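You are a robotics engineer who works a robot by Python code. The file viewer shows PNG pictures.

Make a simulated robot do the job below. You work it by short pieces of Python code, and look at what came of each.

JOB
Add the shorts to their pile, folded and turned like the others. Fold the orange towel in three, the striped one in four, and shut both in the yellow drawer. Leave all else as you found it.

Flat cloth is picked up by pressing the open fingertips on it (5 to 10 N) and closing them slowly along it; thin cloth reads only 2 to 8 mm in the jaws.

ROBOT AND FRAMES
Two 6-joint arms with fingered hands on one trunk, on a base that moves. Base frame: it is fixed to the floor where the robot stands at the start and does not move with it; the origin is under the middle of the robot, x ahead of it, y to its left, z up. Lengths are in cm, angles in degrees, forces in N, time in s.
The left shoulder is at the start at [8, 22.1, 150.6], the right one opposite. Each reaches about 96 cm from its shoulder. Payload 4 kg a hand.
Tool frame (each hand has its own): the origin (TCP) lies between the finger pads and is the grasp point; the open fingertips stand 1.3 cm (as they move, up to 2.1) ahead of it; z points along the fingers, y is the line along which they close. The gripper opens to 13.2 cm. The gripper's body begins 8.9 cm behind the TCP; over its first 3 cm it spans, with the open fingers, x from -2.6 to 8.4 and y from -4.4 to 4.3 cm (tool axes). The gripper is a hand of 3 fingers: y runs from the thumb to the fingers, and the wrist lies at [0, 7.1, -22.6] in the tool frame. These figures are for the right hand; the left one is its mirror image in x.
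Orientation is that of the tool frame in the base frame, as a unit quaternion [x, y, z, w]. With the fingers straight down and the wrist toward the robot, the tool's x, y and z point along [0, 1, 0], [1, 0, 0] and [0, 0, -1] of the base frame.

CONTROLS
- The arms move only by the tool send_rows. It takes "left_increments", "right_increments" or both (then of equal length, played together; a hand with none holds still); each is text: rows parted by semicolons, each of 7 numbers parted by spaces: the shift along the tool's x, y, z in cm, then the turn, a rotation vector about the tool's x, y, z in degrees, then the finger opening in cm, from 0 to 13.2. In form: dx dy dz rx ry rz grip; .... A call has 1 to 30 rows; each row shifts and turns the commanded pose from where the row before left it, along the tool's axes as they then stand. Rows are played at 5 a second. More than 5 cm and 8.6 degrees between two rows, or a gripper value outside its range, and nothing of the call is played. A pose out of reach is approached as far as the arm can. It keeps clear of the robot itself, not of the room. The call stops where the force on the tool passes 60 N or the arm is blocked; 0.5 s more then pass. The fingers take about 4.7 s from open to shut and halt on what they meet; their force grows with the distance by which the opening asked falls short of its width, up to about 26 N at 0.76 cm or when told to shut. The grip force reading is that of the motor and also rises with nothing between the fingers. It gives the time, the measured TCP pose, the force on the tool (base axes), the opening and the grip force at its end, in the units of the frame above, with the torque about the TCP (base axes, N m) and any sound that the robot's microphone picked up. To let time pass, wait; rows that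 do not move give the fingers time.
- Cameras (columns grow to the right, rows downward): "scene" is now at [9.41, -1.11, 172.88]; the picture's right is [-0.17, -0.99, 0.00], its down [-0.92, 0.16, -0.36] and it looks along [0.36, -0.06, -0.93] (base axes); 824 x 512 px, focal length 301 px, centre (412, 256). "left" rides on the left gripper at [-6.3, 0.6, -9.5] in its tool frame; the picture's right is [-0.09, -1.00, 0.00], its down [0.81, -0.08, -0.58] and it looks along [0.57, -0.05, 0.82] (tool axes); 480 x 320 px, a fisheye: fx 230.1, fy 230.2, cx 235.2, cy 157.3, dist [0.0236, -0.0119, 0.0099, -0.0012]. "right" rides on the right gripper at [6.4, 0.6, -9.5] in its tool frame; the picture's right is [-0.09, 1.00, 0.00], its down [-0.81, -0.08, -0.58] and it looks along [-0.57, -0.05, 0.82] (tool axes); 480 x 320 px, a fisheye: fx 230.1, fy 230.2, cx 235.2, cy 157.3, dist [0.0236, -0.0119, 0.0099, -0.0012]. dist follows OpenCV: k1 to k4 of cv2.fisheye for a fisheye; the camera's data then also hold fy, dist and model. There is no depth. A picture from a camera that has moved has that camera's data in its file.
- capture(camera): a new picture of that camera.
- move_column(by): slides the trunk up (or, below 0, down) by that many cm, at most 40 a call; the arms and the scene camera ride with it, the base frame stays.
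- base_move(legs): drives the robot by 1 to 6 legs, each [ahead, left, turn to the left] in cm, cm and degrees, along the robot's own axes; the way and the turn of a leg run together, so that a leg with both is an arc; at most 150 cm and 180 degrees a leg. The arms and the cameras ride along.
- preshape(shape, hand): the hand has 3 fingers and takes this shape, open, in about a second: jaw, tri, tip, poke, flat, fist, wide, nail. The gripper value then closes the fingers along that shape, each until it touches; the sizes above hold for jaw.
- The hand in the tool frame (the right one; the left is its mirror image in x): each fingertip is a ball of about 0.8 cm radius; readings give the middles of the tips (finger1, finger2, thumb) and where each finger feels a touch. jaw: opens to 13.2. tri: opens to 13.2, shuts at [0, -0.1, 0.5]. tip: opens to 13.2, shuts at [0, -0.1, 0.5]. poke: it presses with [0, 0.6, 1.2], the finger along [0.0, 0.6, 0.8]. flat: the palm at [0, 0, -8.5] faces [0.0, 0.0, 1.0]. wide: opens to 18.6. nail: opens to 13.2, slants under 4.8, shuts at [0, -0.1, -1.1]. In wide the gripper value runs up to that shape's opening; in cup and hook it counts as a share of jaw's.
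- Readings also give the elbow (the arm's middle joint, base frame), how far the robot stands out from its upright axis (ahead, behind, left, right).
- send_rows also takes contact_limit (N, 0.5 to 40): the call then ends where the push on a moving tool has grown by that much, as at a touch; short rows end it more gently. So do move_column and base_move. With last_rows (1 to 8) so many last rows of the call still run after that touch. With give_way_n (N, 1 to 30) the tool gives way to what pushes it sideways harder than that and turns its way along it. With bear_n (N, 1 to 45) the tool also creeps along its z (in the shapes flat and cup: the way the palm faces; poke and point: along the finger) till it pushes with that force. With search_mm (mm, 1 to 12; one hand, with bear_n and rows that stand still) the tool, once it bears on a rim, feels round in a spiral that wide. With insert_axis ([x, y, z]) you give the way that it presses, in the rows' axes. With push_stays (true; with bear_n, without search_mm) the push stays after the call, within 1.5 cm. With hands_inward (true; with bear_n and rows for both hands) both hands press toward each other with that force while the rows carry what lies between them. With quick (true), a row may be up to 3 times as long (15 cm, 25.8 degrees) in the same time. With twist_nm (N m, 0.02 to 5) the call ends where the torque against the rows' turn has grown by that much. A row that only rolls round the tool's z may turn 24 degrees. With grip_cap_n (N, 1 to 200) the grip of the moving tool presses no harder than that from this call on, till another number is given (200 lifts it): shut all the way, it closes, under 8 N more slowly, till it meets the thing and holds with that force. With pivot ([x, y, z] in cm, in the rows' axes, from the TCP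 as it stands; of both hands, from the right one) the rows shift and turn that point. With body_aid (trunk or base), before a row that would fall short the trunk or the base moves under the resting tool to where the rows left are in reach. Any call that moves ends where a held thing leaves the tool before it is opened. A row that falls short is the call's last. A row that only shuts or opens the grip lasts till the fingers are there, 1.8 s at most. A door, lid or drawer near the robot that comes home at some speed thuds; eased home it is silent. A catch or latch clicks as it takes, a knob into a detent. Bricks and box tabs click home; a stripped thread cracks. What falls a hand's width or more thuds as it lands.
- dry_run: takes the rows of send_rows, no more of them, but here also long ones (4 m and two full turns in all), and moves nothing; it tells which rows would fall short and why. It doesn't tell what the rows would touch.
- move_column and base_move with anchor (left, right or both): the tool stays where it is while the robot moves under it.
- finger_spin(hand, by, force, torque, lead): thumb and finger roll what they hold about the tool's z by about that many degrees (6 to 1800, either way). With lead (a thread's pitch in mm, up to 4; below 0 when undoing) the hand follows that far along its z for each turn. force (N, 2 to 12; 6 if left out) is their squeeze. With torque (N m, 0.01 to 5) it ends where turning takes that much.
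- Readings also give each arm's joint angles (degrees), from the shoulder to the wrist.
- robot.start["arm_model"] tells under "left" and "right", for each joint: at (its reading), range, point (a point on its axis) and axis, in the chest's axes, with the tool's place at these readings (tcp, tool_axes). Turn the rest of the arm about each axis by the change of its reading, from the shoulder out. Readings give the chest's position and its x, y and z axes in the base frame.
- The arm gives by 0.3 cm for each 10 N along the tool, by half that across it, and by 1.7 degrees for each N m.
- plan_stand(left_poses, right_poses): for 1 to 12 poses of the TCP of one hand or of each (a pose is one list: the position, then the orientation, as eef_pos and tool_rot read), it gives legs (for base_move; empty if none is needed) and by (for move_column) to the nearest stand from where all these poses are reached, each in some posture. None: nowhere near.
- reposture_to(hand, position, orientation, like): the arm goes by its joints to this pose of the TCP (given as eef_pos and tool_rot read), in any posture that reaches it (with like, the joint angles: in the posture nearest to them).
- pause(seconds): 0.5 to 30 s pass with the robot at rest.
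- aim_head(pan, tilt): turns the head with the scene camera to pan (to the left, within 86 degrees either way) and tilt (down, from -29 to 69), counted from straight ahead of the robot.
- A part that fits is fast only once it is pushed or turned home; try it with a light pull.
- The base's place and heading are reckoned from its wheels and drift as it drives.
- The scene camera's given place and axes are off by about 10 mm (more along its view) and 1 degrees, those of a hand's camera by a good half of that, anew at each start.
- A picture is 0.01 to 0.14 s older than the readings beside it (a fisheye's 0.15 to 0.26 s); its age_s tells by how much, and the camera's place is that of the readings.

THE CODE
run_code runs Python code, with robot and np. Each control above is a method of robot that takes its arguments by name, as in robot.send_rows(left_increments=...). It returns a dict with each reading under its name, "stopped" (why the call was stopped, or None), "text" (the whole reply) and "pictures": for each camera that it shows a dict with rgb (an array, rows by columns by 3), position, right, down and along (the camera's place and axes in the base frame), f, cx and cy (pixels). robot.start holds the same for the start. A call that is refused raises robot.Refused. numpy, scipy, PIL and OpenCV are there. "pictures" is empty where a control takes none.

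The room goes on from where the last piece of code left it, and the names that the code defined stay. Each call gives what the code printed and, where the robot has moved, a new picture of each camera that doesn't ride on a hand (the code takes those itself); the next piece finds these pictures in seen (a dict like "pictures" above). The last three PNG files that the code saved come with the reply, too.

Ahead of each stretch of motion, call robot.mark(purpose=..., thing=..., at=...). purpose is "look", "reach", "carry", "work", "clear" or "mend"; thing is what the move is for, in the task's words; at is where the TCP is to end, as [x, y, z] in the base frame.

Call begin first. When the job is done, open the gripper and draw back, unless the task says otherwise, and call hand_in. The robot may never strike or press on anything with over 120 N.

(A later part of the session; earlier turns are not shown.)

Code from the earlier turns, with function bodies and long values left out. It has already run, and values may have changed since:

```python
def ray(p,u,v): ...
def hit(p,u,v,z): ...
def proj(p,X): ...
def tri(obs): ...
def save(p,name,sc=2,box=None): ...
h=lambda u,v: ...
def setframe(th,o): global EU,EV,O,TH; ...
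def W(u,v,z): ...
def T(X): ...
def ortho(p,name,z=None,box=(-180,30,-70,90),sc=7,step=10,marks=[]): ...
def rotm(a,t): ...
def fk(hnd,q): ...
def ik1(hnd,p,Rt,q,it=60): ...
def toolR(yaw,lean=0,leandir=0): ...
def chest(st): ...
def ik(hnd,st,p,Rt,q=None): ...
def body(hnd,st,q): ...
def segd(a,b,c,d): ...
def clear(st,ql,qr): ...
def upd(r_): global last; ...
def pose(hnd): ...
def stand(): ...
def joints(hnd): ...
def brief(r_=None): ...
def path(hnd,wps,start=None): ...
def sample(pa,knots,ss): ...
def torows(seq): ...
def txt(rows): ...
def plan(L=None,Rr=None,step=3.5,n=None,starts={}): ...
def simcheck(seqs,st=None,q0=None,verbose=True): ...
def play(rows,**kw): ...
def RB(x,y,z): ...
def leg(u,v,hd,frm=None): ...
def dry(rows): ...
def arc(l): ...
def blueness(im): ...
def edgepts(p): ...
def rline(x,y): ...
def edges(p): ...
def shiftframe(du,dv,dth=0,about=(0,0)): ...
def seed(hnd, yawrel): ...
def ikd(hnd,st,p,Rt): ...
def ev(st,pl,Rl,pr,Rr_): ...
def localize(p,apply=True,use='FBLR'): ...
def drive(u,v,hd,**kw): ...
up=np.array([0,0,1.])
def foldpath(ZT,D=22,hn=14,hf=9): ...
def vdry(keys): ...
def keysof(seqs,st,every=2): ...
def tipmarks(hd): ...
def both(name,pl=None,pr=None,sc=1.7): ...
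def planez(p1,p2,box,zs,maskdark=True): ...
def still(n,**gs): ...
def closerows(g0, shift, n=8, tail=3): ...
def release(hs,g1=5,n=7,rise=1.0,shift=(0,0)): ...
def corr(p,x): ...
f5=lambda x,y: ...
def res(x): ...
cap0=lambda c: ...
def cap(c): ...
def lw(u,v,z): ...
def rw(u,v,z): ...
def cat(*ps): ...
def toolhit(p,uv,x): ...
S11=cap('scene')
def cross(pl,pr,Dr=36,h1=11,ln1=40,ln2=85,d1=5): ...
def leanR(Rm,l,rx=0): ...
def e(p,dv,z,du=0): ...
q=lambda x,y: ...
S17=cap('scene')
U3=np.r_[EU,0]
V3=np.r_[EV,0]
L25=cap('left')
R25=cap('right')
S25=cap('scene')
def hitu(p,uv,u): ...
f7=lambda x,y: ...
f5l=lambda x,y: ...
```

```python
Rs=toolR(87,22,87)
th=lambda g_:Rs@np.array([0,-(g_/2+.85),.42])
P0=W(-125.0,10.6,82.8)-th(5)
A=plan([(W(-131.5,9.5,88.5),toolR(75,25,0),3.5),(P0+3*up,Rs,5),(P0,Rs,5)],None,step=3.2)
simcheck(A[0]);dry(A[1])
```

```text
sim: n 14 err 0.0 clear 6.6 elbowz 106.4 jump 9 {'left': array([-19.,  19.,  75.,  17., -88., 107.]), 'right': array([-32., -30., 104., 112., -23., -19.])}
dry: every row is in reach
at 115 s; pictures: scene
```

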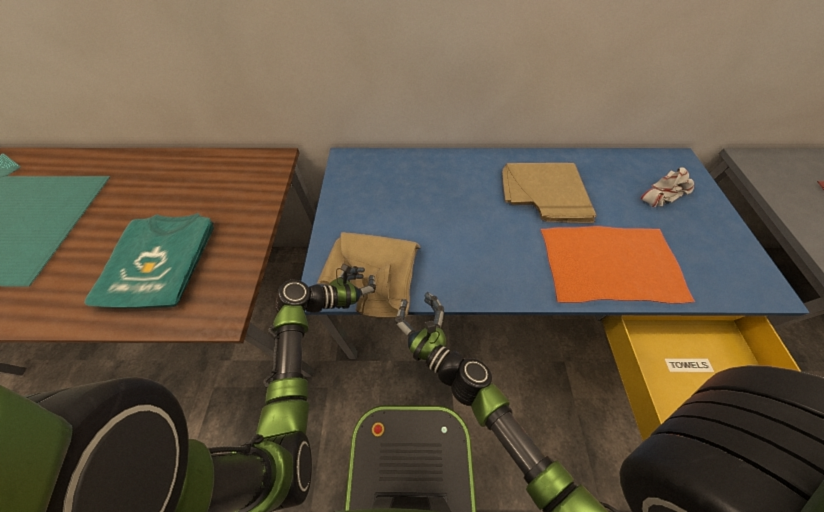

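```python
robot.mark(purpose='mend',thing='the folded-back waist corner of the shorts',at=list(P0))
play(A[1]);brief();print(tipmarks('left'));both('a.png');save(cap('right'),'b.png',6,(90,60,290,255))
```

```text
t 118.4 stopped None stand [-120.6  -44.1   -0.2  144.1]
  left [-127.82   10.85   84.48] F [ 0.  -0.1 -0.4] grip 4.9 0.1 tips [[-1.25, 3.34, 0.51], [1.22, 3.31, 0.46], [-0.04, -3.35, 0.46]] q [-19.  18.  76.  17. -88. 107.]
  right [-119.     -1.93   92.94] F [ 2.5 -1.1 -1. ] grip 4.37 0.0 tips [[1.24, 3.12, 0.46], [-1.25, 2.99, 0.59], [-0.02, -3.27, 0.57]] q [-32. -30. 104. 112. -23. -20.]
  > left joints allow a turn about the tool's z of: [50.0, -60.0]
[array([-131.03395783,   12.27026716,   85.24969678]), array([-131.11984363,    9.80128921,   85.28243141]), array([-124.87858134,   10.73096398,   82.80744659])]
at 118 s; pictures: scene, a.png, b.png
```

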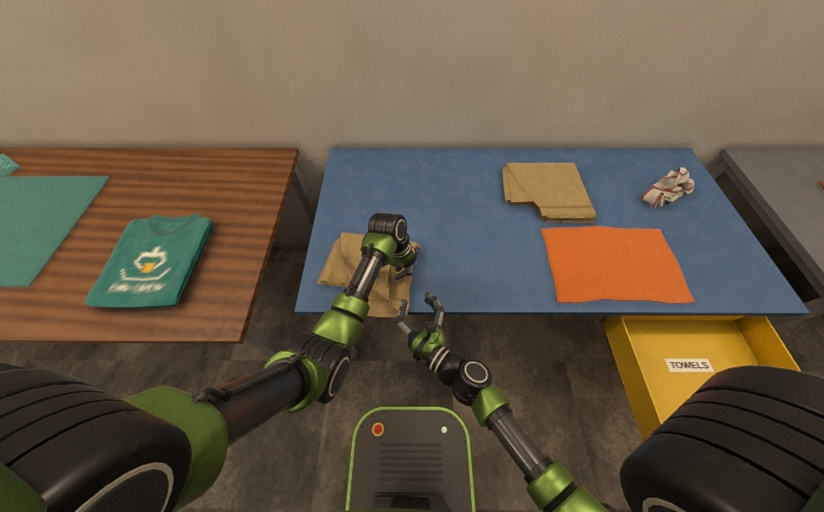

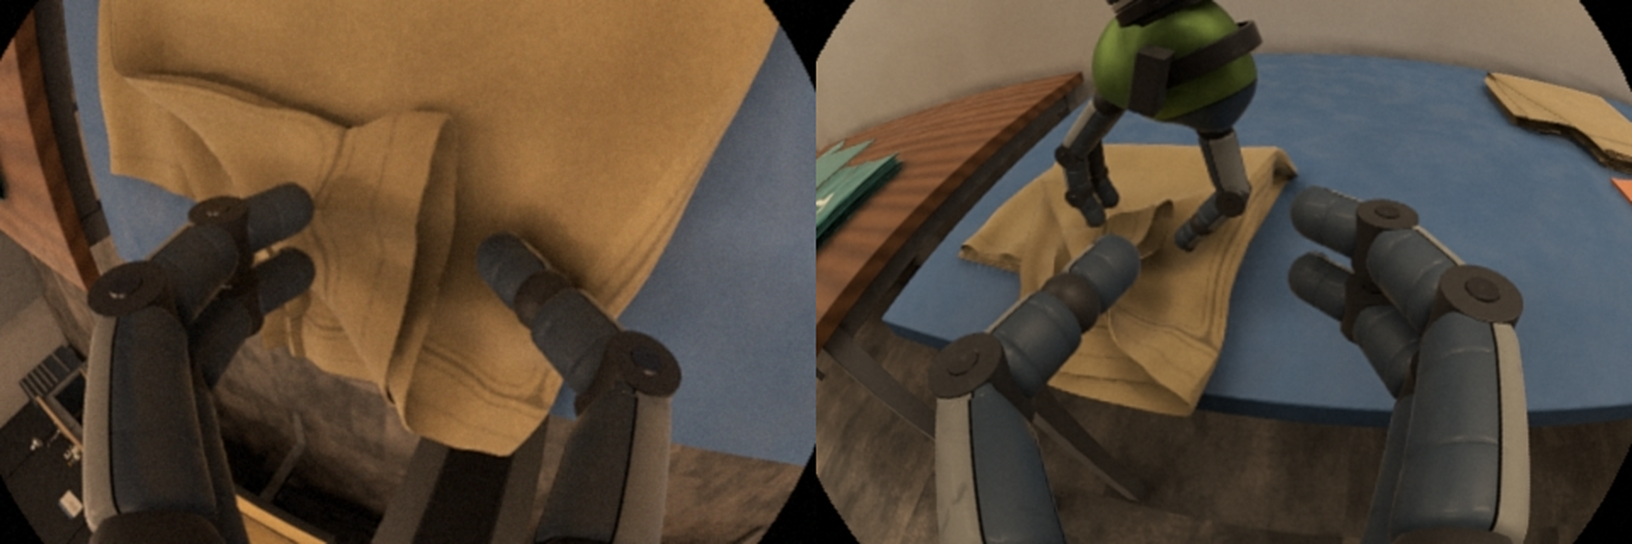

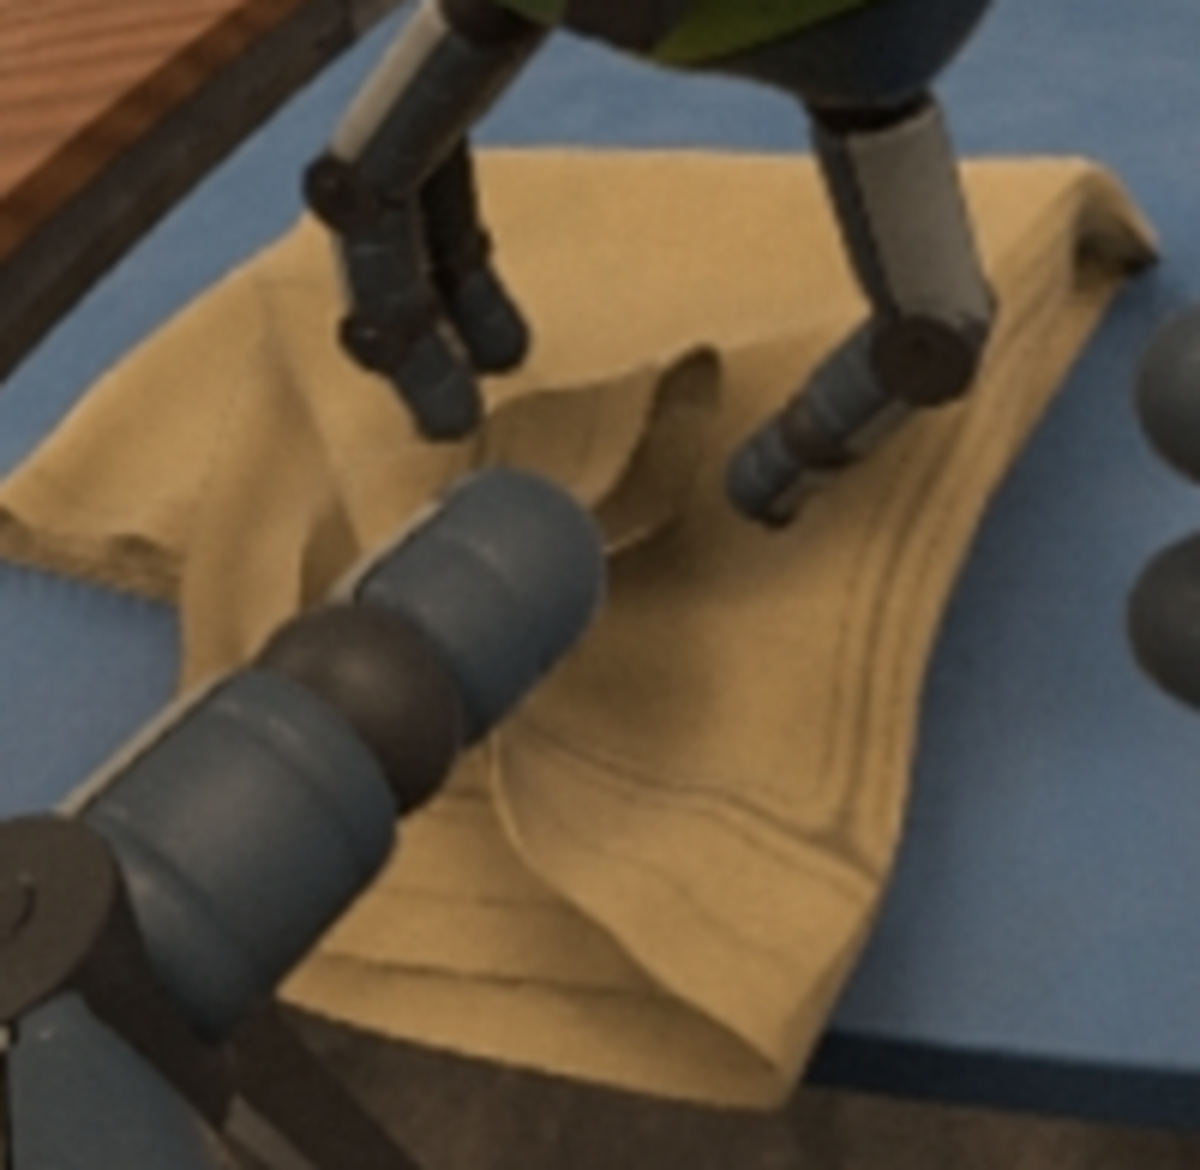

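```python
P1=W(-125.8,10.0,82.4)-th(5);P2=W(-128.9,10.2,82.6)-th(3.6);P3=W(-129.1,10.3,82.8)-th(0.6)
A=plan([(P1,Rs,5)],None,n=2);B=plan([(P2,Rs,3.6)],None,n=4,starts={'left':(P1,Rs,5)});C=plan([(P3,Rs,0.9)],None,n=6,starts={'left':(P2,Rs,3.6)})
rows=cat(A,B,C)[1];rows['left'][-1][6]=0;rows['left']+=[np.zeros(7)]*2
play(rows);brief();both('a.png');save(cap('right'),'b.png',6,(90,60,290,255))
```

```text
t 121.8 stopped None stand [-120.6  -44.1   -0.2  144.1]
  left [-130.06   10.3    83.63] F [ 0.3 -0.4 -0.1] grip 0.92 25.7 tips [[-1.18, 0.68, 0.27], [1.23, 0.79, 0.29], [-0.09, -0.46, 0.0]] q [-17.  16.  77.  18. -89. 104.]
  right [-119.01   -1.93   92.93] F [ 2.6 -0.9 -1. ] grip 4.37 0.1 tips [[1.24, 3.12, 0.46], [-1.25, 2.99, 0.59], [-0.02, -3.27, 0.57]] q [-32. -30. 104. 112. -23. -20.]
  > left joints allow a turn about the tool's z of: [50.0, -60.0]
at 122 s; pictures: scene, a.png, b.png
```

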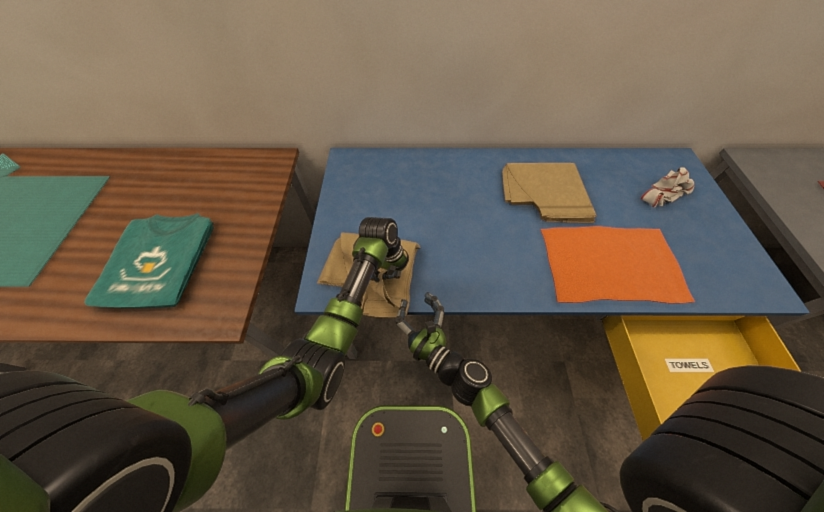

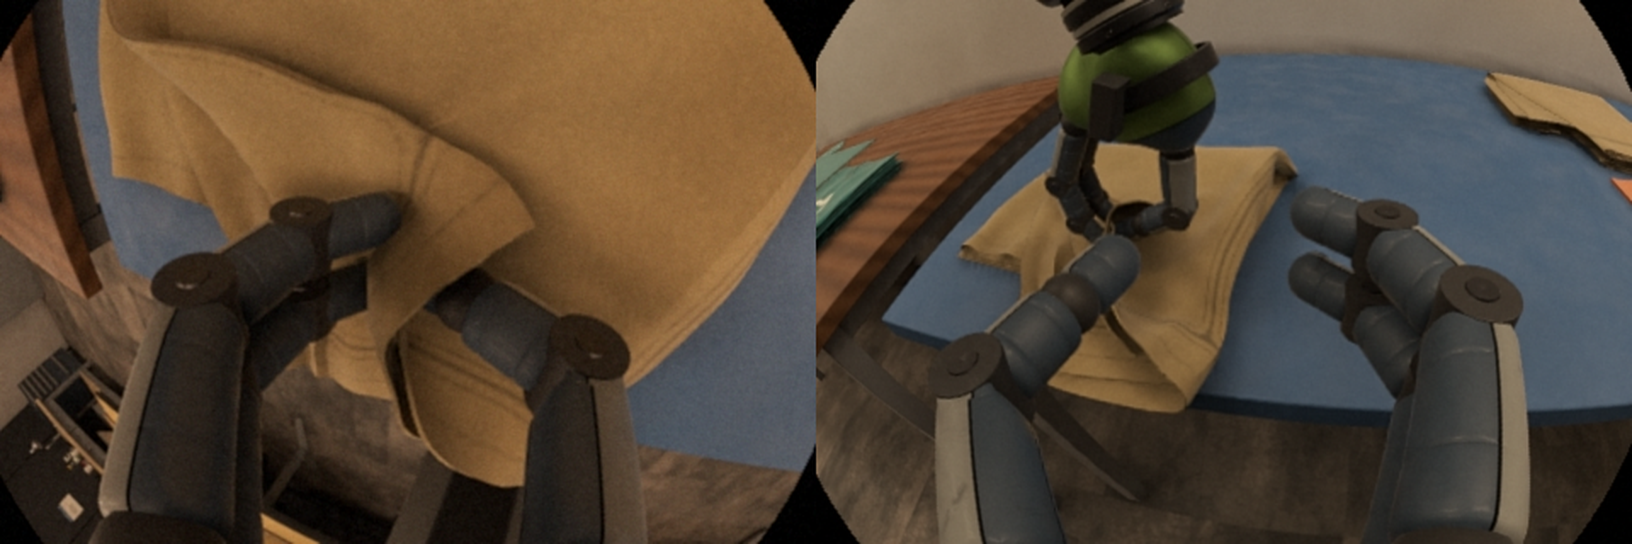

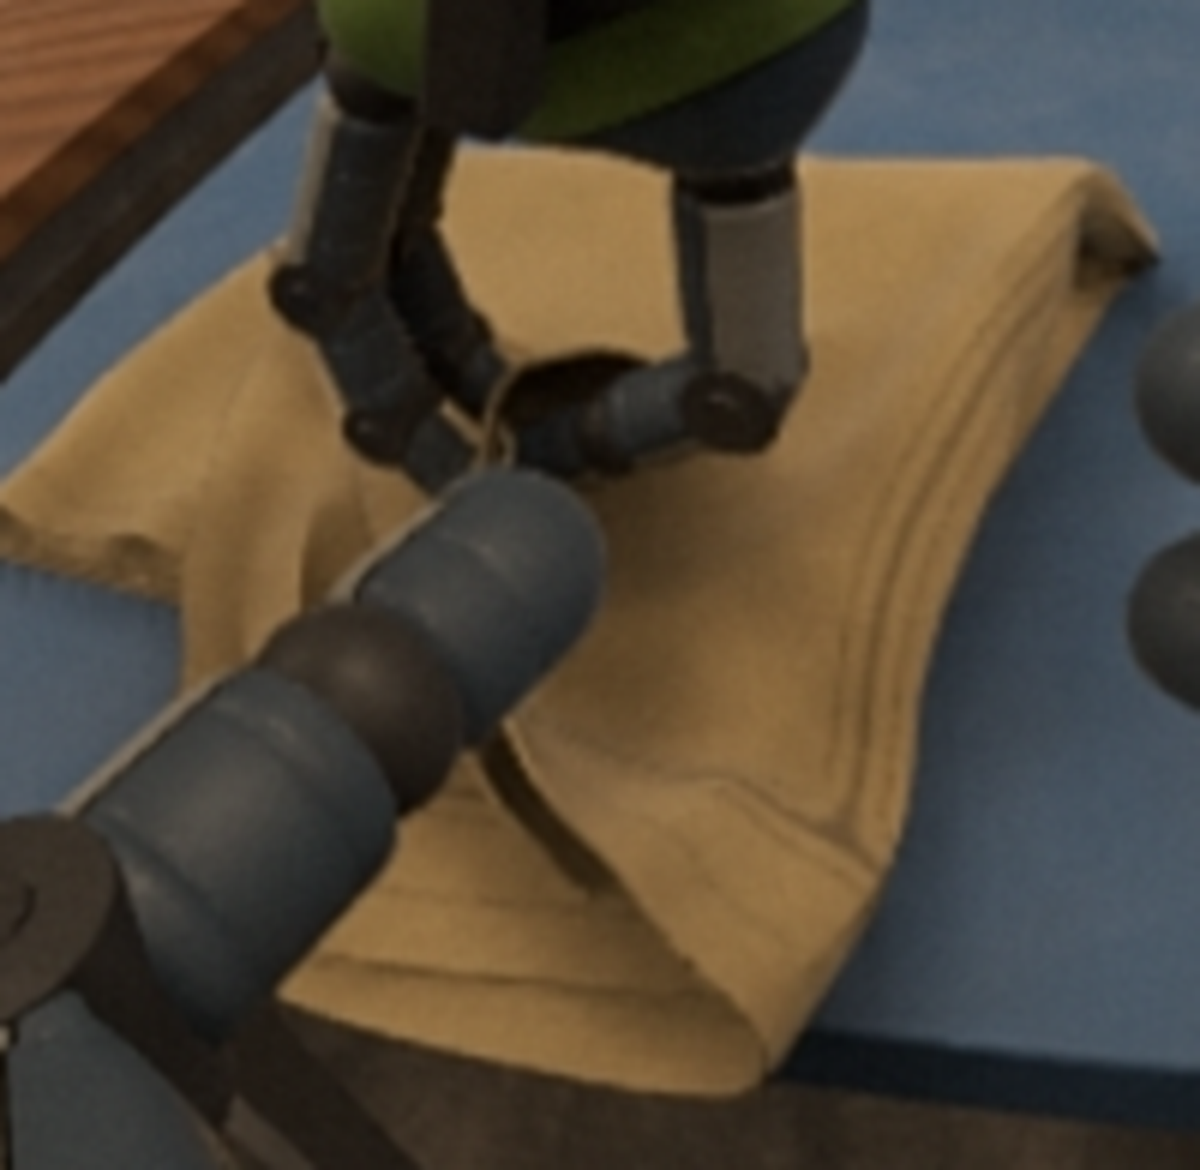

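```python
B=plan([(W(-132,8.3,86),toolR(108,5,30),0),(W(-134.8,4.8,85.8),toolR(132,25,-45),0),(W(-136.5,2.6,83.8),toolR(150,42,-30),0)],None,step=3)
simcheck(B[0]);dry(B[1])
```

```text
sim: n 18 err 0.0 clear 6.9 elbowz 106.4 jump 8 {'left': array([ 11., -22.,  98.,  94., -40.,  77.]), 'right': array([-32., -30., 104., 112., -23., -20.])}
dry: every row is in reach
at 122 s; pictures: scene
```

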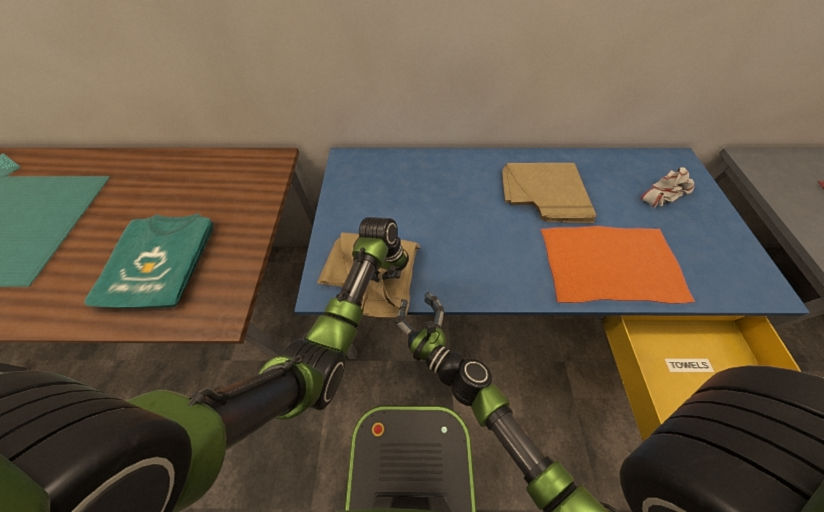

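```python
robot.mark(purpose='mend',thing='the folded-back waist corner of the shorts',at=list(W(-136.5,2.6,83.8)))
play(B[1]);brief();both('a.png');S26=cap('scene');ortho(S26,'c.png',z=82,box=(-156,-112,-6,34),sc=24,step=2)
```

```text
t 125.9 stopped None stand [-120.7  -44.2   -0.2  144.1]
  left [-136.53    2.63   83.78] F [-0.   1.3  1.3] grip 0.74 26.0 tips [[-1.22, 0.54, 0.28], [1.2, 0.74, 0.32], [-0.09, -0.46, 0.0]] q [ 11. -22.  98.  95. -40.  76.]
  right [-119.05   -1.98   92.95] F [ 2.4 -1.3 -1. ] grip 4.37 0.1 tips [[1.24, 3.12, 0.46], [-1.25, 2.99, 0.59], [-0.02, -3.27, 0.57]] q [-32. -30. 104. 112. -23. -19.]
  > left joints allow a turn about the tool's z of: [310.0, -30.0]
at 126 s; pictures: scene, a.png, c.png
```

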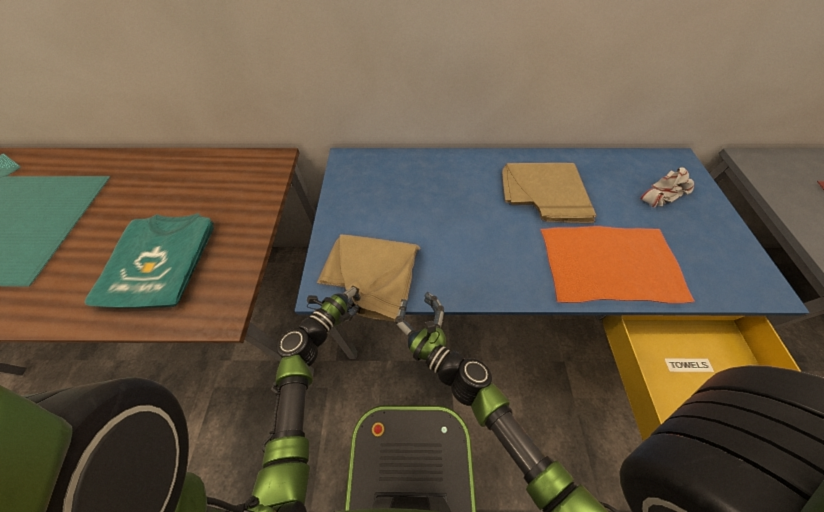

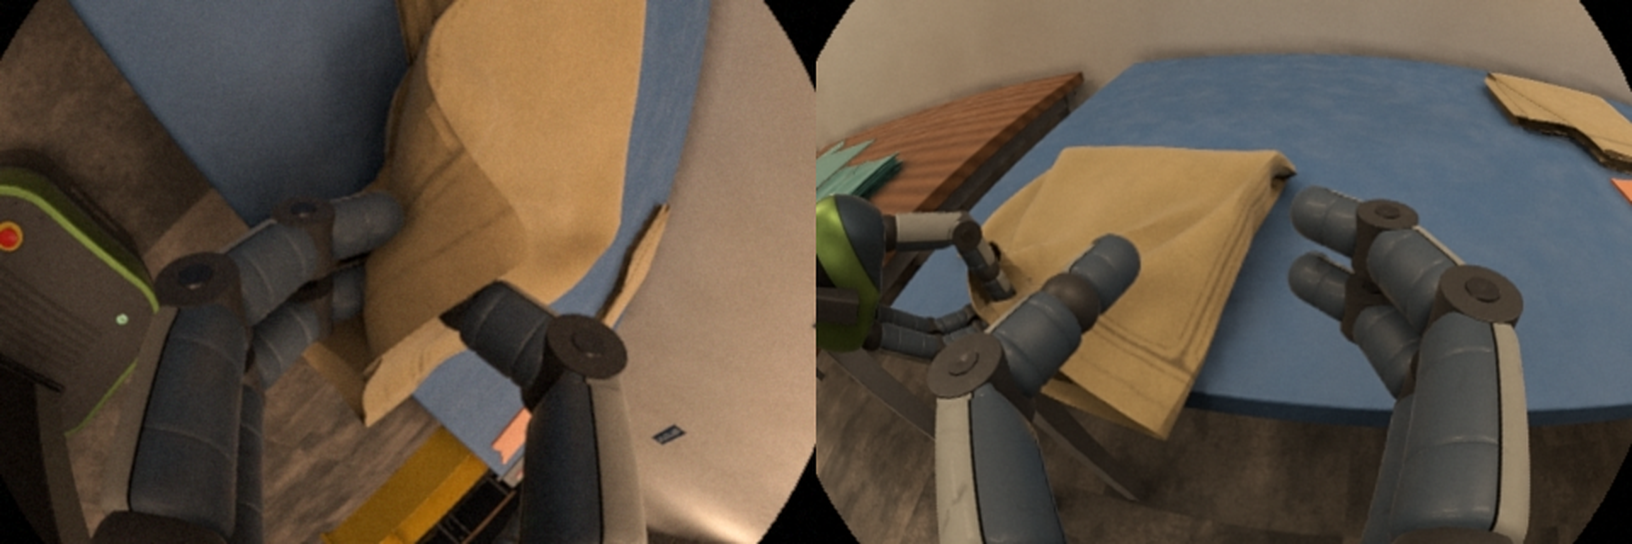

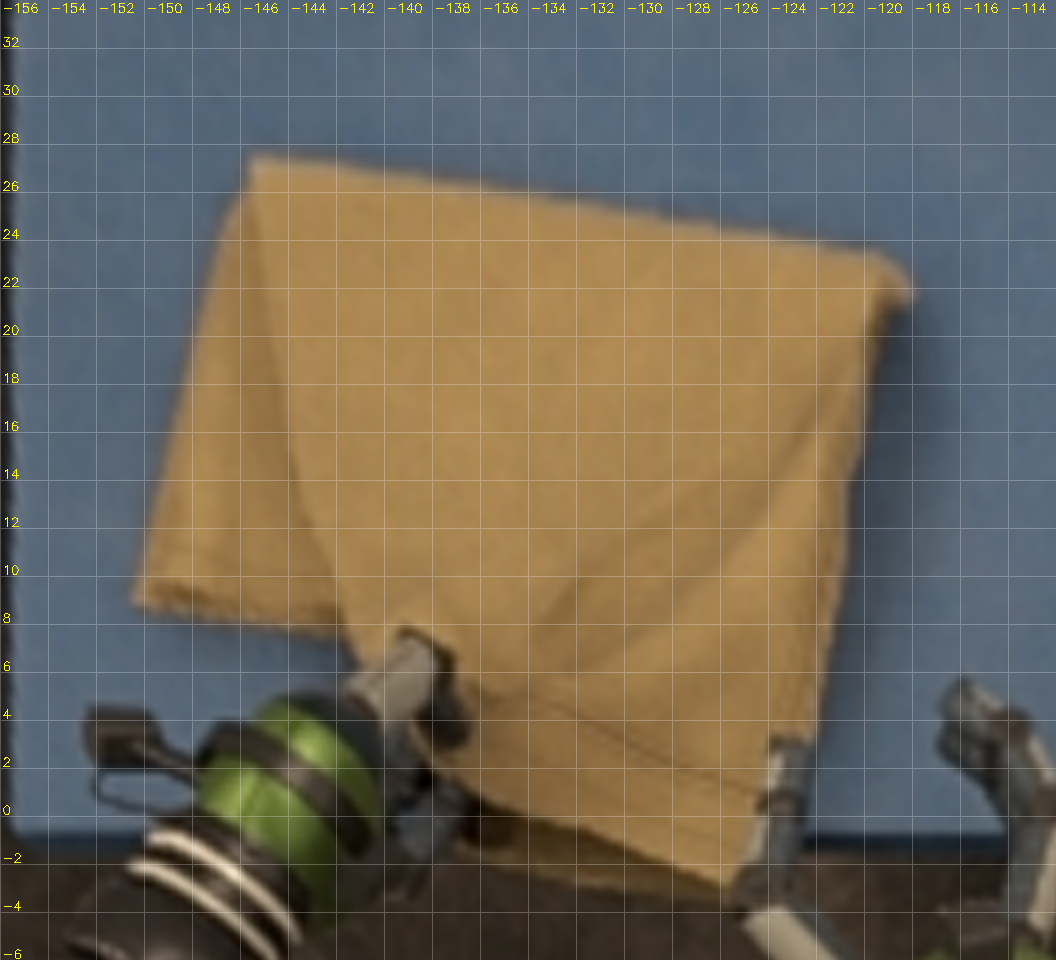

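```python
p,Rm=pose('left')
p1=p-0.7*Rm[:,1]
a=plan([(p1,None,3.2)],None,n=4,starts={'left':(p,Rm,1.2)})
b=plan([(p1-2*U3-3.8*V3+0.2*up,toolR(145,38,-30),3.8),(p1-3*U3-5*V3+5*up,toolR(130,30,-20),4.5)],None,step=2.2,starts={'left':(p1,Rm,3.2)})
C=cat(a,b);simcheck(C[0]);dry(C[1])
```

```text
sim: n 12 err 0.0 clear 12.9 elbowz 107.9 jump 5 {'left': array([ 16., -27., 118.,  63., -59.,  90.]), 'right': array([-32., -30., 104., 112., -23., -19.])}
dry: left hand would fall short: row 7, 8, 9, 10, 11, 12 (row 7: the arm would meet the robot's body; short by 1.1 cm and 3.0 degrees; the last pose is in reach with the trunk moved by 10.0 cm; with body_aid the robot looks for a place from which the rows are in reach)
at 126 s; pictures: scene
```

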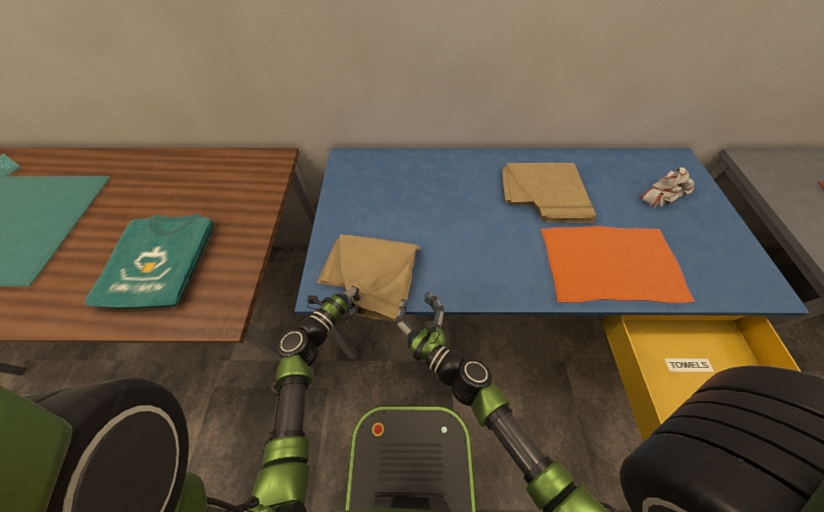

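```python
b=plan([(p1-2*U3-3.8*V3+0.2*up,toolR(143,27,-22),3.8),(p1-3.5*U3-4.5*V3+5*up,toolR(120,15,-10),4.5)],None,step=2.2,starts={'left':(p1,Rm,3.2)})
C=cat(a,b);simcheck(C[0])
d_=robot.dry_run(left_increments=txt(C[1]['left']))['text'];print(d_[:200])
if d_.startswith('every'):
    robot.mark(purpose='clear',thing='the waist corner of the shorts',at=list(C[0]['left'][-1][0]))
    play(C[1]);brief();both('a.png');S27=cap('scene');ortho(S27,'c.png',z=82,box=(-156,-112,-6,34),sc=24,step=2)
```

```text
sim: n 17 err 0.0 clear 12.9 elbowz 107.3 jump 7 {'left': array([  9., -18., 119.,  43., -74., 104.]), 'right': array([-32., -30., 104., 112., -23., -19.])}
every row is in reach
left fingertips at the last pose, as now bent (base frame): [[-1.4, 85.7, 89.1], [-2.1, 83.5, 88.6], [-0.7, 84.3, 89.4]]
t 129.8 stopped None stand [-120.7  -44.2   -0.2  144.1]
  left [-139.76   -1.48   89.28] F [-0.   0.4 -0.3] grip 4.37 0.0 tips [[-1.25, 3.05, 0.57], [1.24, 3.01, 0.56], [0.01, -3.05, 0.36]] q [  9. -19. 119.  44. -74. 104.]
  right [-119.05   -1.96   92.94] F [ 2.4 -1.3 -0.8] grip 4.37 0.1 tips [[1.24, 3.12, 0.46], [-1.25, 2.99, 0.59], [-0.02, -3.27, 0.57]] q [-32. -30. 104. 112. -23. -19.]
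  > left joints allow a turn about the tool's z of: [60.0, -50.0]
at 130 s; pictures: scene, a.png, c.png
```

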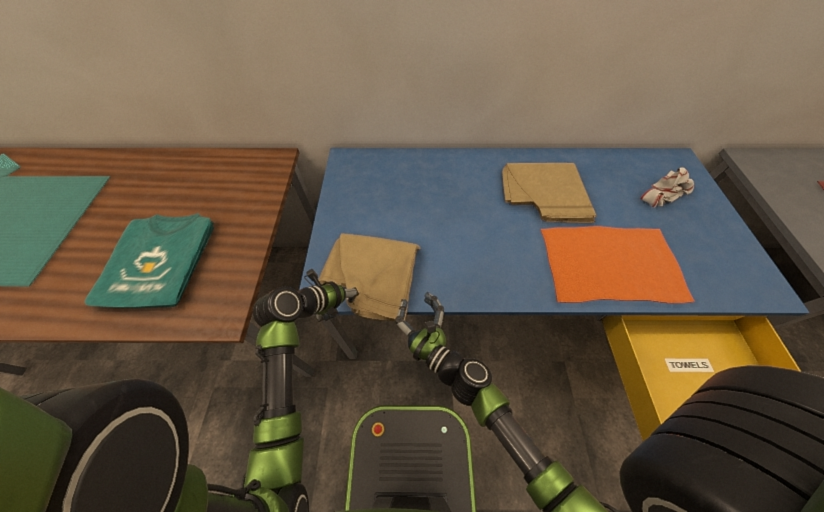

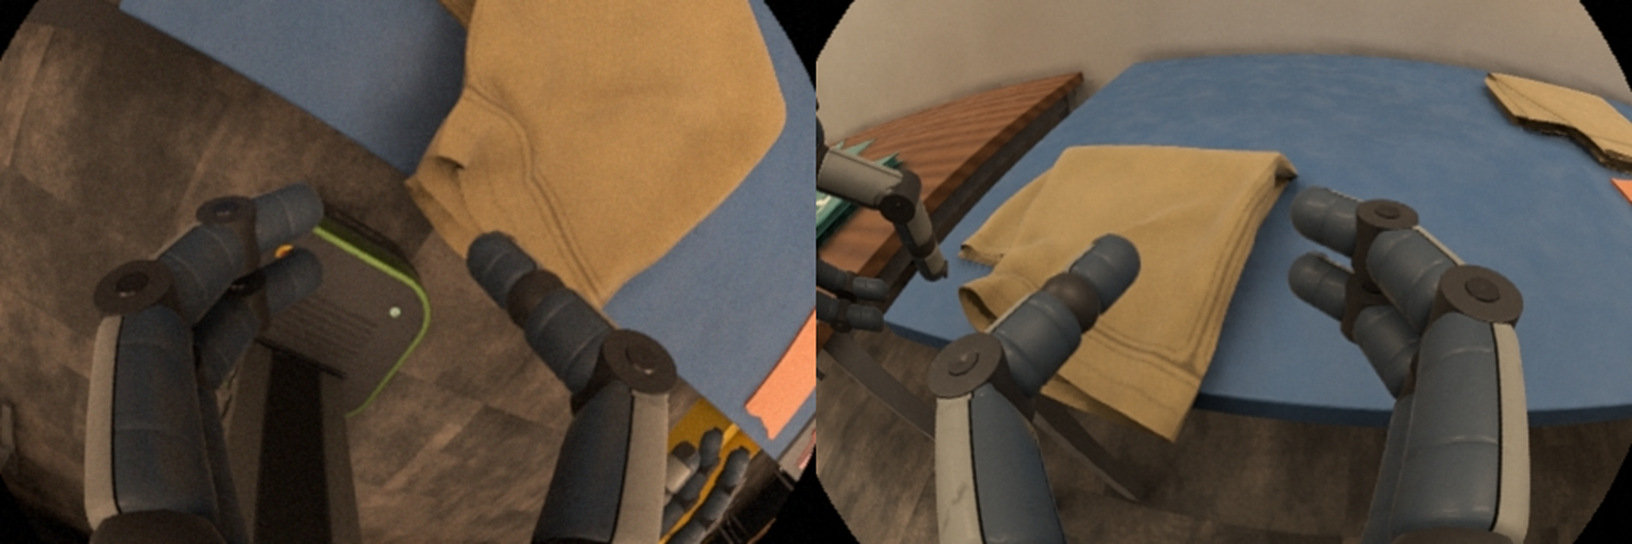

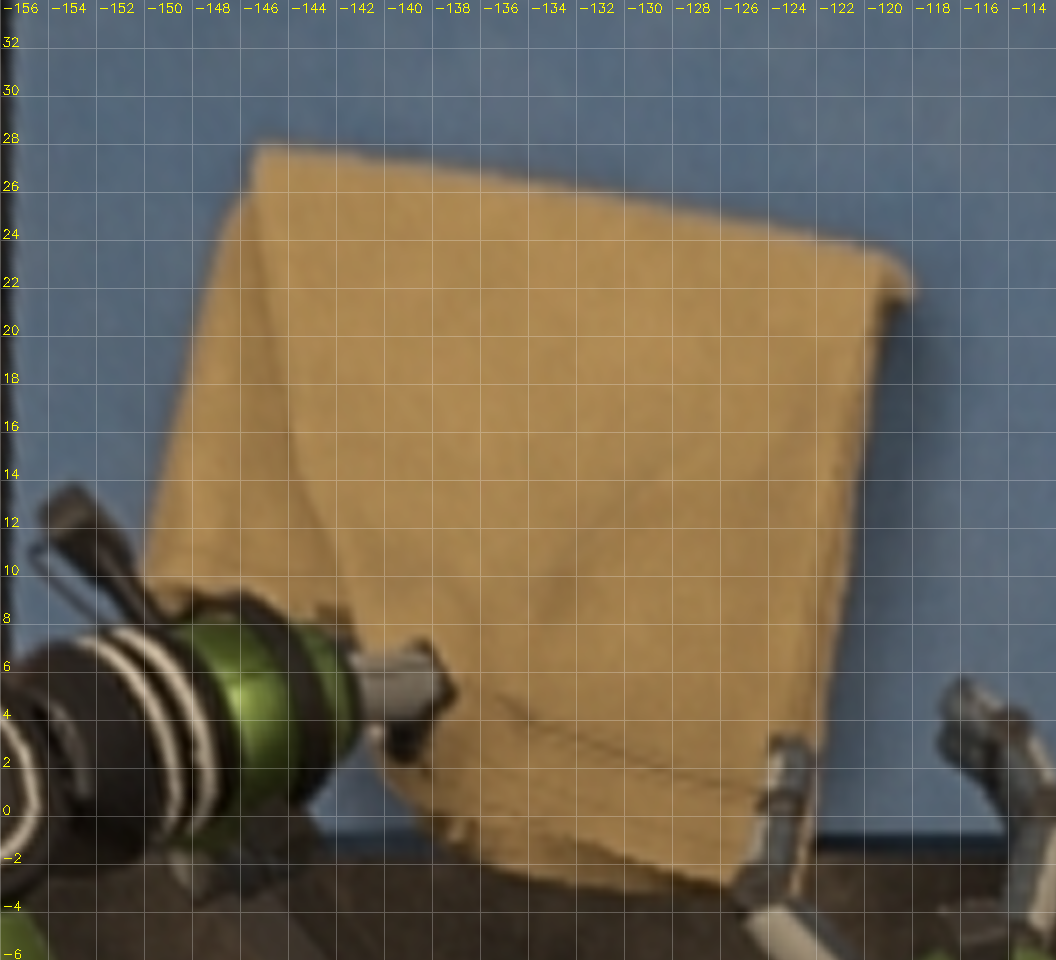

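```python
for z in(82,83,84,85):
    print(z,'S11',[T(hit(S11,*uv,z)).round(1)[:2] for uv in((610,201),(525.5,201.5),(641.5,273.5))],'S17',[T(hit(S17,*uv,z)).round(1)[:2] for uv in((587.5,144),(514,144),(610,199))])
save(S11,'a.png',8,(510,190,650,290));save(S17,'b.png',9,(495,132,620,215))
def lb(yaw,l): return toolR(yaw,l,yaw)   # lean the fingers toward tool y (thumb goes low)
zc=139
stP=(-134,-31,0,zc);stQ=(-78,-15,0,zc)
for yl,yr in((152,-160),(148,-155)):
    print('pick',ev(stP,W(-141.5,25.5,82.5),lb(yl,20),W(-123.3,22.5,82.5),lb(yr,20)).round(1))
    print('top ',ev(stP,W(-141.5,22,111),lb(yl,0),W(-123.3,22,111),lb(yr,0)).round(1))
    print('top2',ev(stQ,W(-78,33,110),lb(yl,0),W(-59.5,33,110),lb(yr,0)).round(1))
    print('end ',ev(stQ,W(-78,60,85.5),lb(yl,0),W(-59.5,60,85.5),lb(yr,0)).round(1))
    print([ikd('left',s_,p_,R_)[0].round() for s_,p_,R_ in((stP,W(-141.5,25.5,82.5),lb(yl,20)),(stQ,W(-78,33,110),lb(yl,0)),(stQ,W(-78,60,85.5),lb(yl,0)))])
    print([ikd('right',s_,p_,R_)[0].round() for s_,p_,R_ in((stP,W(-123.3,22.5,82.5),lb(yr,20)),(stP,W(-123.3,22,111),lb(yr,0)),(stQ,W(-59.5,60,85.5),lb(yr,0)))])
```

```text
82 S11 [array([-54.2,  62.9]), array([-82.3,  62.4]), array([-54.3,  35.7])] S17 [array([-53.8,  63.3]), array([-81.8,  63.2]), array([-54.7,  35.5])]
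83 S11 [array([-55.1,  62. ]), array([-82.7,  61.5]), array([-55.1,  35.2])] S17 [array([-54.7,  62. ]), array([-82.3,  61.9]), array([-55.5,  34.6])]
84 S11 [array([-55.9,  61.1]), array([-83.2,  60.6]), array([-56. ,  34.6])] S17 [array([-55.6,  60.7]), array([-82.8,  60.6]), array([-56.4,  33.7])]
85 S11 [array([-56.8,  60.2]), array([-83.7,  59.7]), array([-56.9,  34.1])] S17 [array([-56.4,  59.4]), array([-83.3,  59.4]), array([-57.3,  32.8])]
pick [  0.    1.4   7.5 104.   75.   83.9 -77.4 -80. ]
top  [   1.1    2.4   11.1  106.3  122.9  124.7 -108.3 -108.9]
top2 [   3.9    0.    10.3  104.2  125.8  135.5 -107.8 -112.9]
end  [  0.    0.   11.1 112.2  32.1  50.4 -41.9 -51.9]
[array([-17.,  22.,  75.,   4., -77., 169.]), array([ -29.,   22.,  126.,   -1., -108., -171.]), array([-17.,  49.,  32.,  10., -42., 164.])]
[array([-14.,  16.,  84.,   2., -80., 171.]), array([ -13.,   24.,  125.,    5., -109.,  171.]), array([ -1.,  39.,  50.,  15., -52., 156.])]
pick [  0.    0.    7.  104.   75.   84.  -77.7 -80.2]
top  [   0.     0.9   11.2  106.3  122.6  124.6 -108.6 -109.1]
top2 [   3.2    0.    11.6  104.2  125.8  135.1 -107.9 -113.5]
end  [  0.    0.   11.4 112.5  31.2  49.4 -42.4 -53.2]
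[array([-17.,  22.,  75.,   5., -78., 165.]), array([ -28.,   22.,  126.,    3., -108.,  171.]), array([-17.,  49.,  31.,  15., -42., 157.])]
[array([-14.,  16.,  84.,   4., -80., 169.]), array([ -12.,   24.,  125.,    9., -109.,  171.]), array([ -1.,  39.,  49.,  19., -53., 149.])]
at 130 s; pictures: a.png, b.png
```

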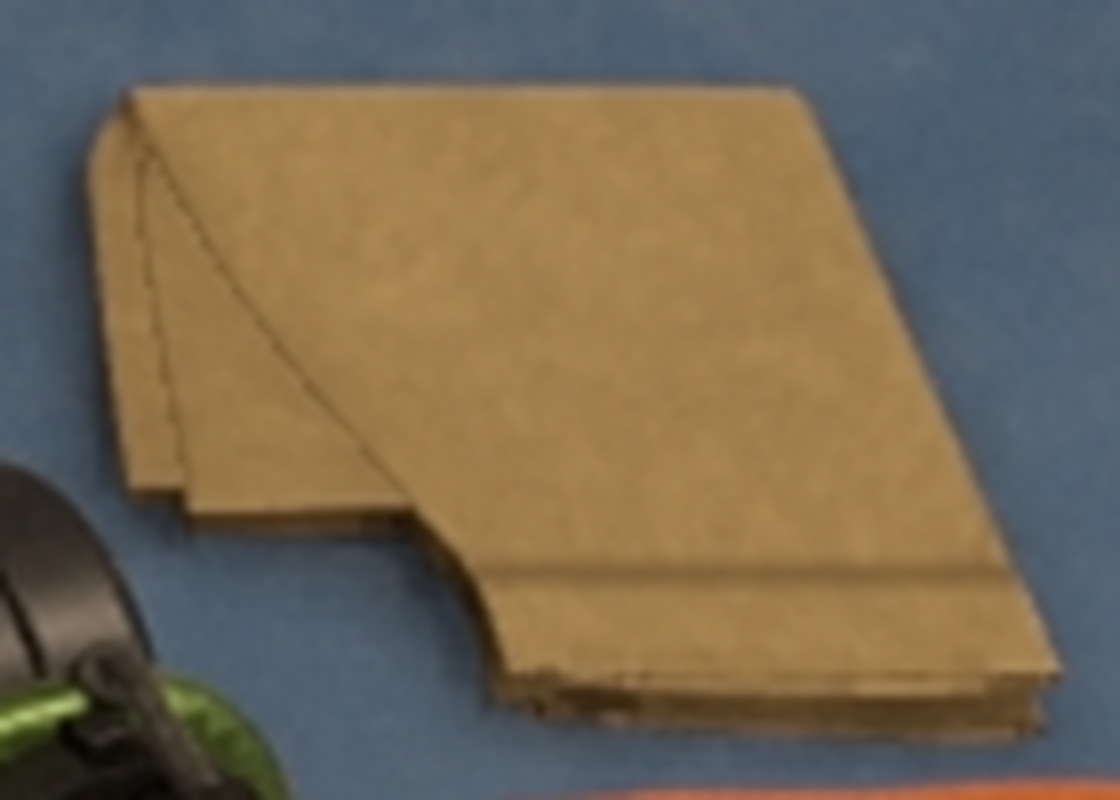

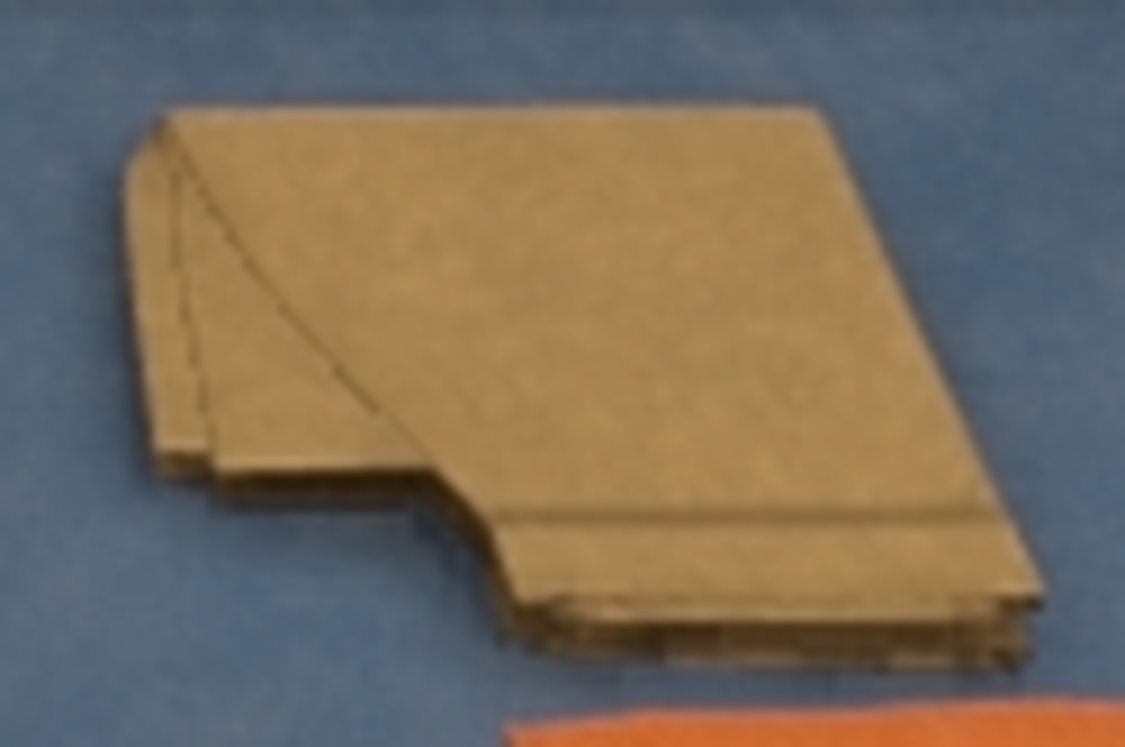

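```python
robot.mark(purpose='reach',thing='the folded shorts',at=list(W(-134,9,93)))
drive(-136,-33,0);S28=cap('scene');localize(S28);brief()
ortho(S28,'c.png',z=82.5,box=(-156,-112,-6,34),sc=24,step=2)
st=list(stand());st[3]=138
for yl,yr in((152,-160),(150,-158),(146,-154)):
    print([ikd(h_,st,p_,R_)[0].round() for h_,p_,R_ in(('left',W(-141.5,25.5,82.5),lb(yl,20)),('right',W(-123.3,22.5,82.5),lb(yr,20)),('left',W(-141.5,24,110),lb(yl,0)),('right',W(-123.3,24,110),lb(yr,0)))])
```

```text
F angle -0.10 at -76: 0.22 n 46 span 130.0
B angle 0.15 at -80: 74.99 n 71 span 140.0
L angle -0.23 at 38: -156.70 n 41 span 63.0
R angle 0.00 at 48: 0.01 n 29 span 42.0
correction du -0.17 dv 0.08 dth 0.04
stand [-136.1  -33.    -0.2  144.1]
t 131.9 stopped None stand [-136.1  -33.    -0.2  144.1]
  left [-155.2     9.74   89.25] F [ 0.3  0.1 -0.5] grip 4.39 0.1 tips [[-1.25, 3.05, 0.57], [1.24, 3.01, 0.56], [0.01, -3.05, 0.36]] q [  9. -19. 119.  44. -74. 104.]
  right [-134.53    9.25   92.92] F [ 2.5 -0.8 -1.1] grip 4.37 0.0 tips [[1.24, 3.12, 0.46], [-1.25, 2.99, 0.59], [-0.02, -3.27, 0.57]] q [-32. -30. 104. 112. -23. -19.]
[array([-18.,  26.,  70.,   3., -77., 170.]), array([-11.,  18.,  82.,   3., -81., 171.]), array([ -17.,   29.,  114.,    7., -104.,  171.]), array([  -9.,   27.,  118.,    7., -106.,  171.])]
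[array([-18.,  26.,  70.,   4., -77., 168.]), array([-11.,  18.,  82.,   4., -81., 169.]), array([ -17.,   29.,  114.,    9., -104.,  171.]), array([  -9.,   27.,  118.,    9., -106.,  171.])]
[array([-18.,  26.,  70.,   5., -77., 164.]), array([-11.,  18.,  82.,   5., -81., 165.]), array([ -16.,   30.,  114.,   12., -105.,  169.]), array([  -8.,   28.,  118.,   12., -106.,  170.])]
at 132 s; pictures: scene, c.png
```

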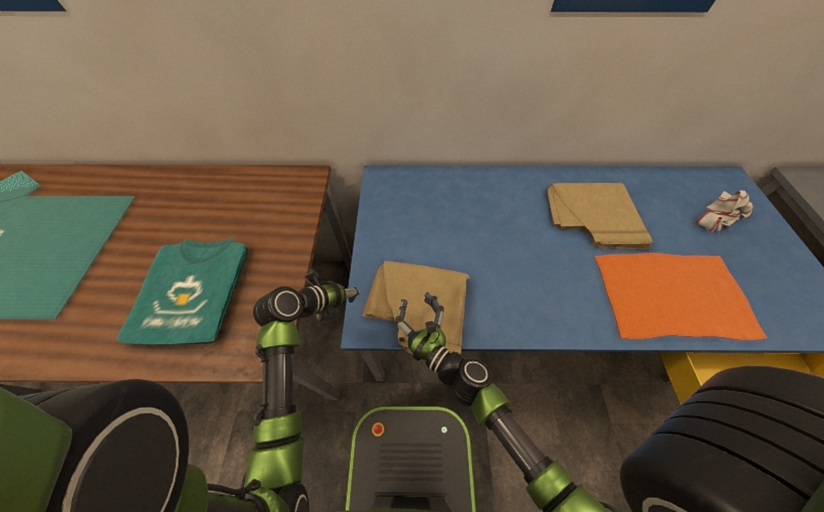

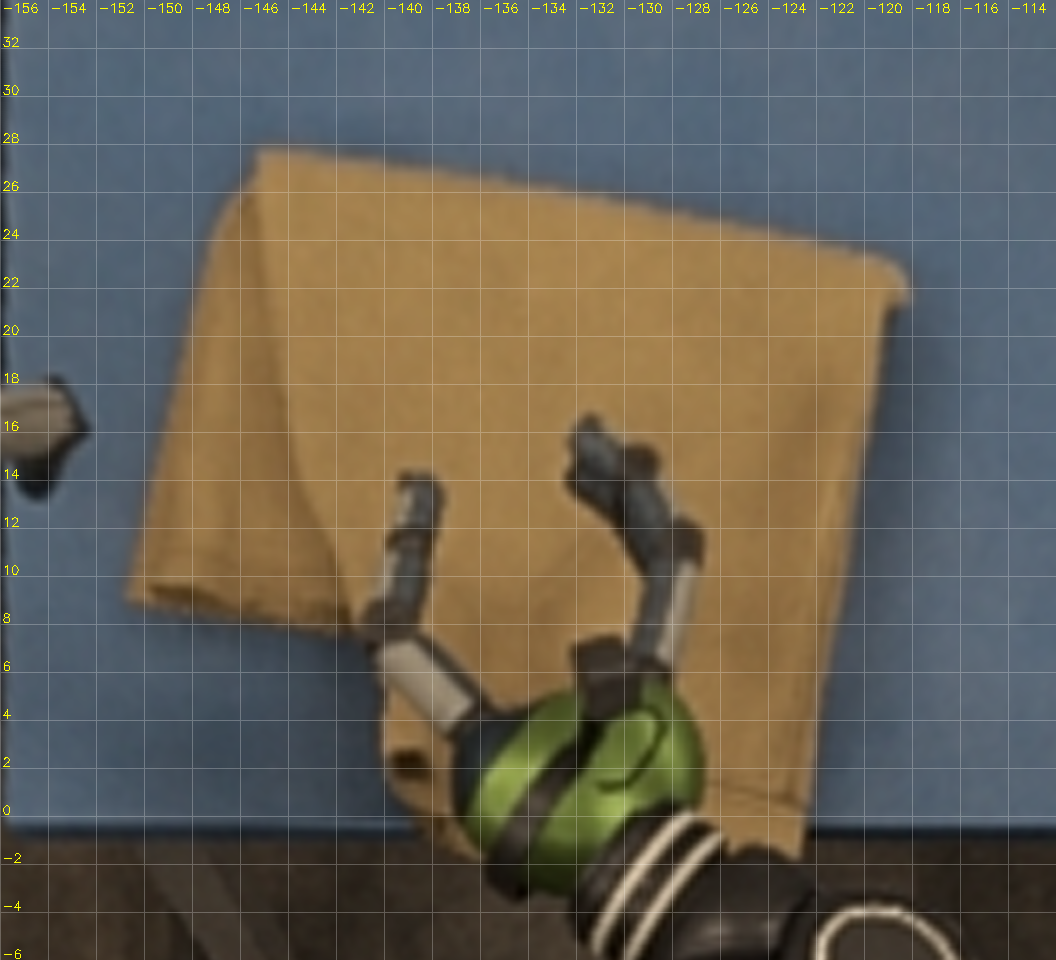

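```python
RL,RR=lb(148,24),lb(-156,24)
def thumbpos(Rm,g_): return Rm@np.array([0,-(g_/2+.87),.42])
gq=5.6
TL,TR=W(-139.7,29.3,81.0),W(-124.8,26.3,81.0)
PL,PR=TL-thumbpos(RL,gq),TR-thumbpos(RR,gq)
A=plan([(W(-148,19,92),toolR(135,0),5),(PL+10*up,RL,gq)],[(W(-127,16,95),toolR(-118,35,0),5),(PR+10*up,RR,gq)],step=4)
w=simcheck(A[0]);dry(A[1])
```

```text
sim: n 18 err 0.0 clear 5.6 elbowz 106.4 jump 24 {'left': array([-19.,  31.,  69.,   4., -85., 167.]), 'right': array([-12.,  23.,  82.,   3., -89., 168.])}
dry: every row is in reach
at 132 s; pictures: scene
```

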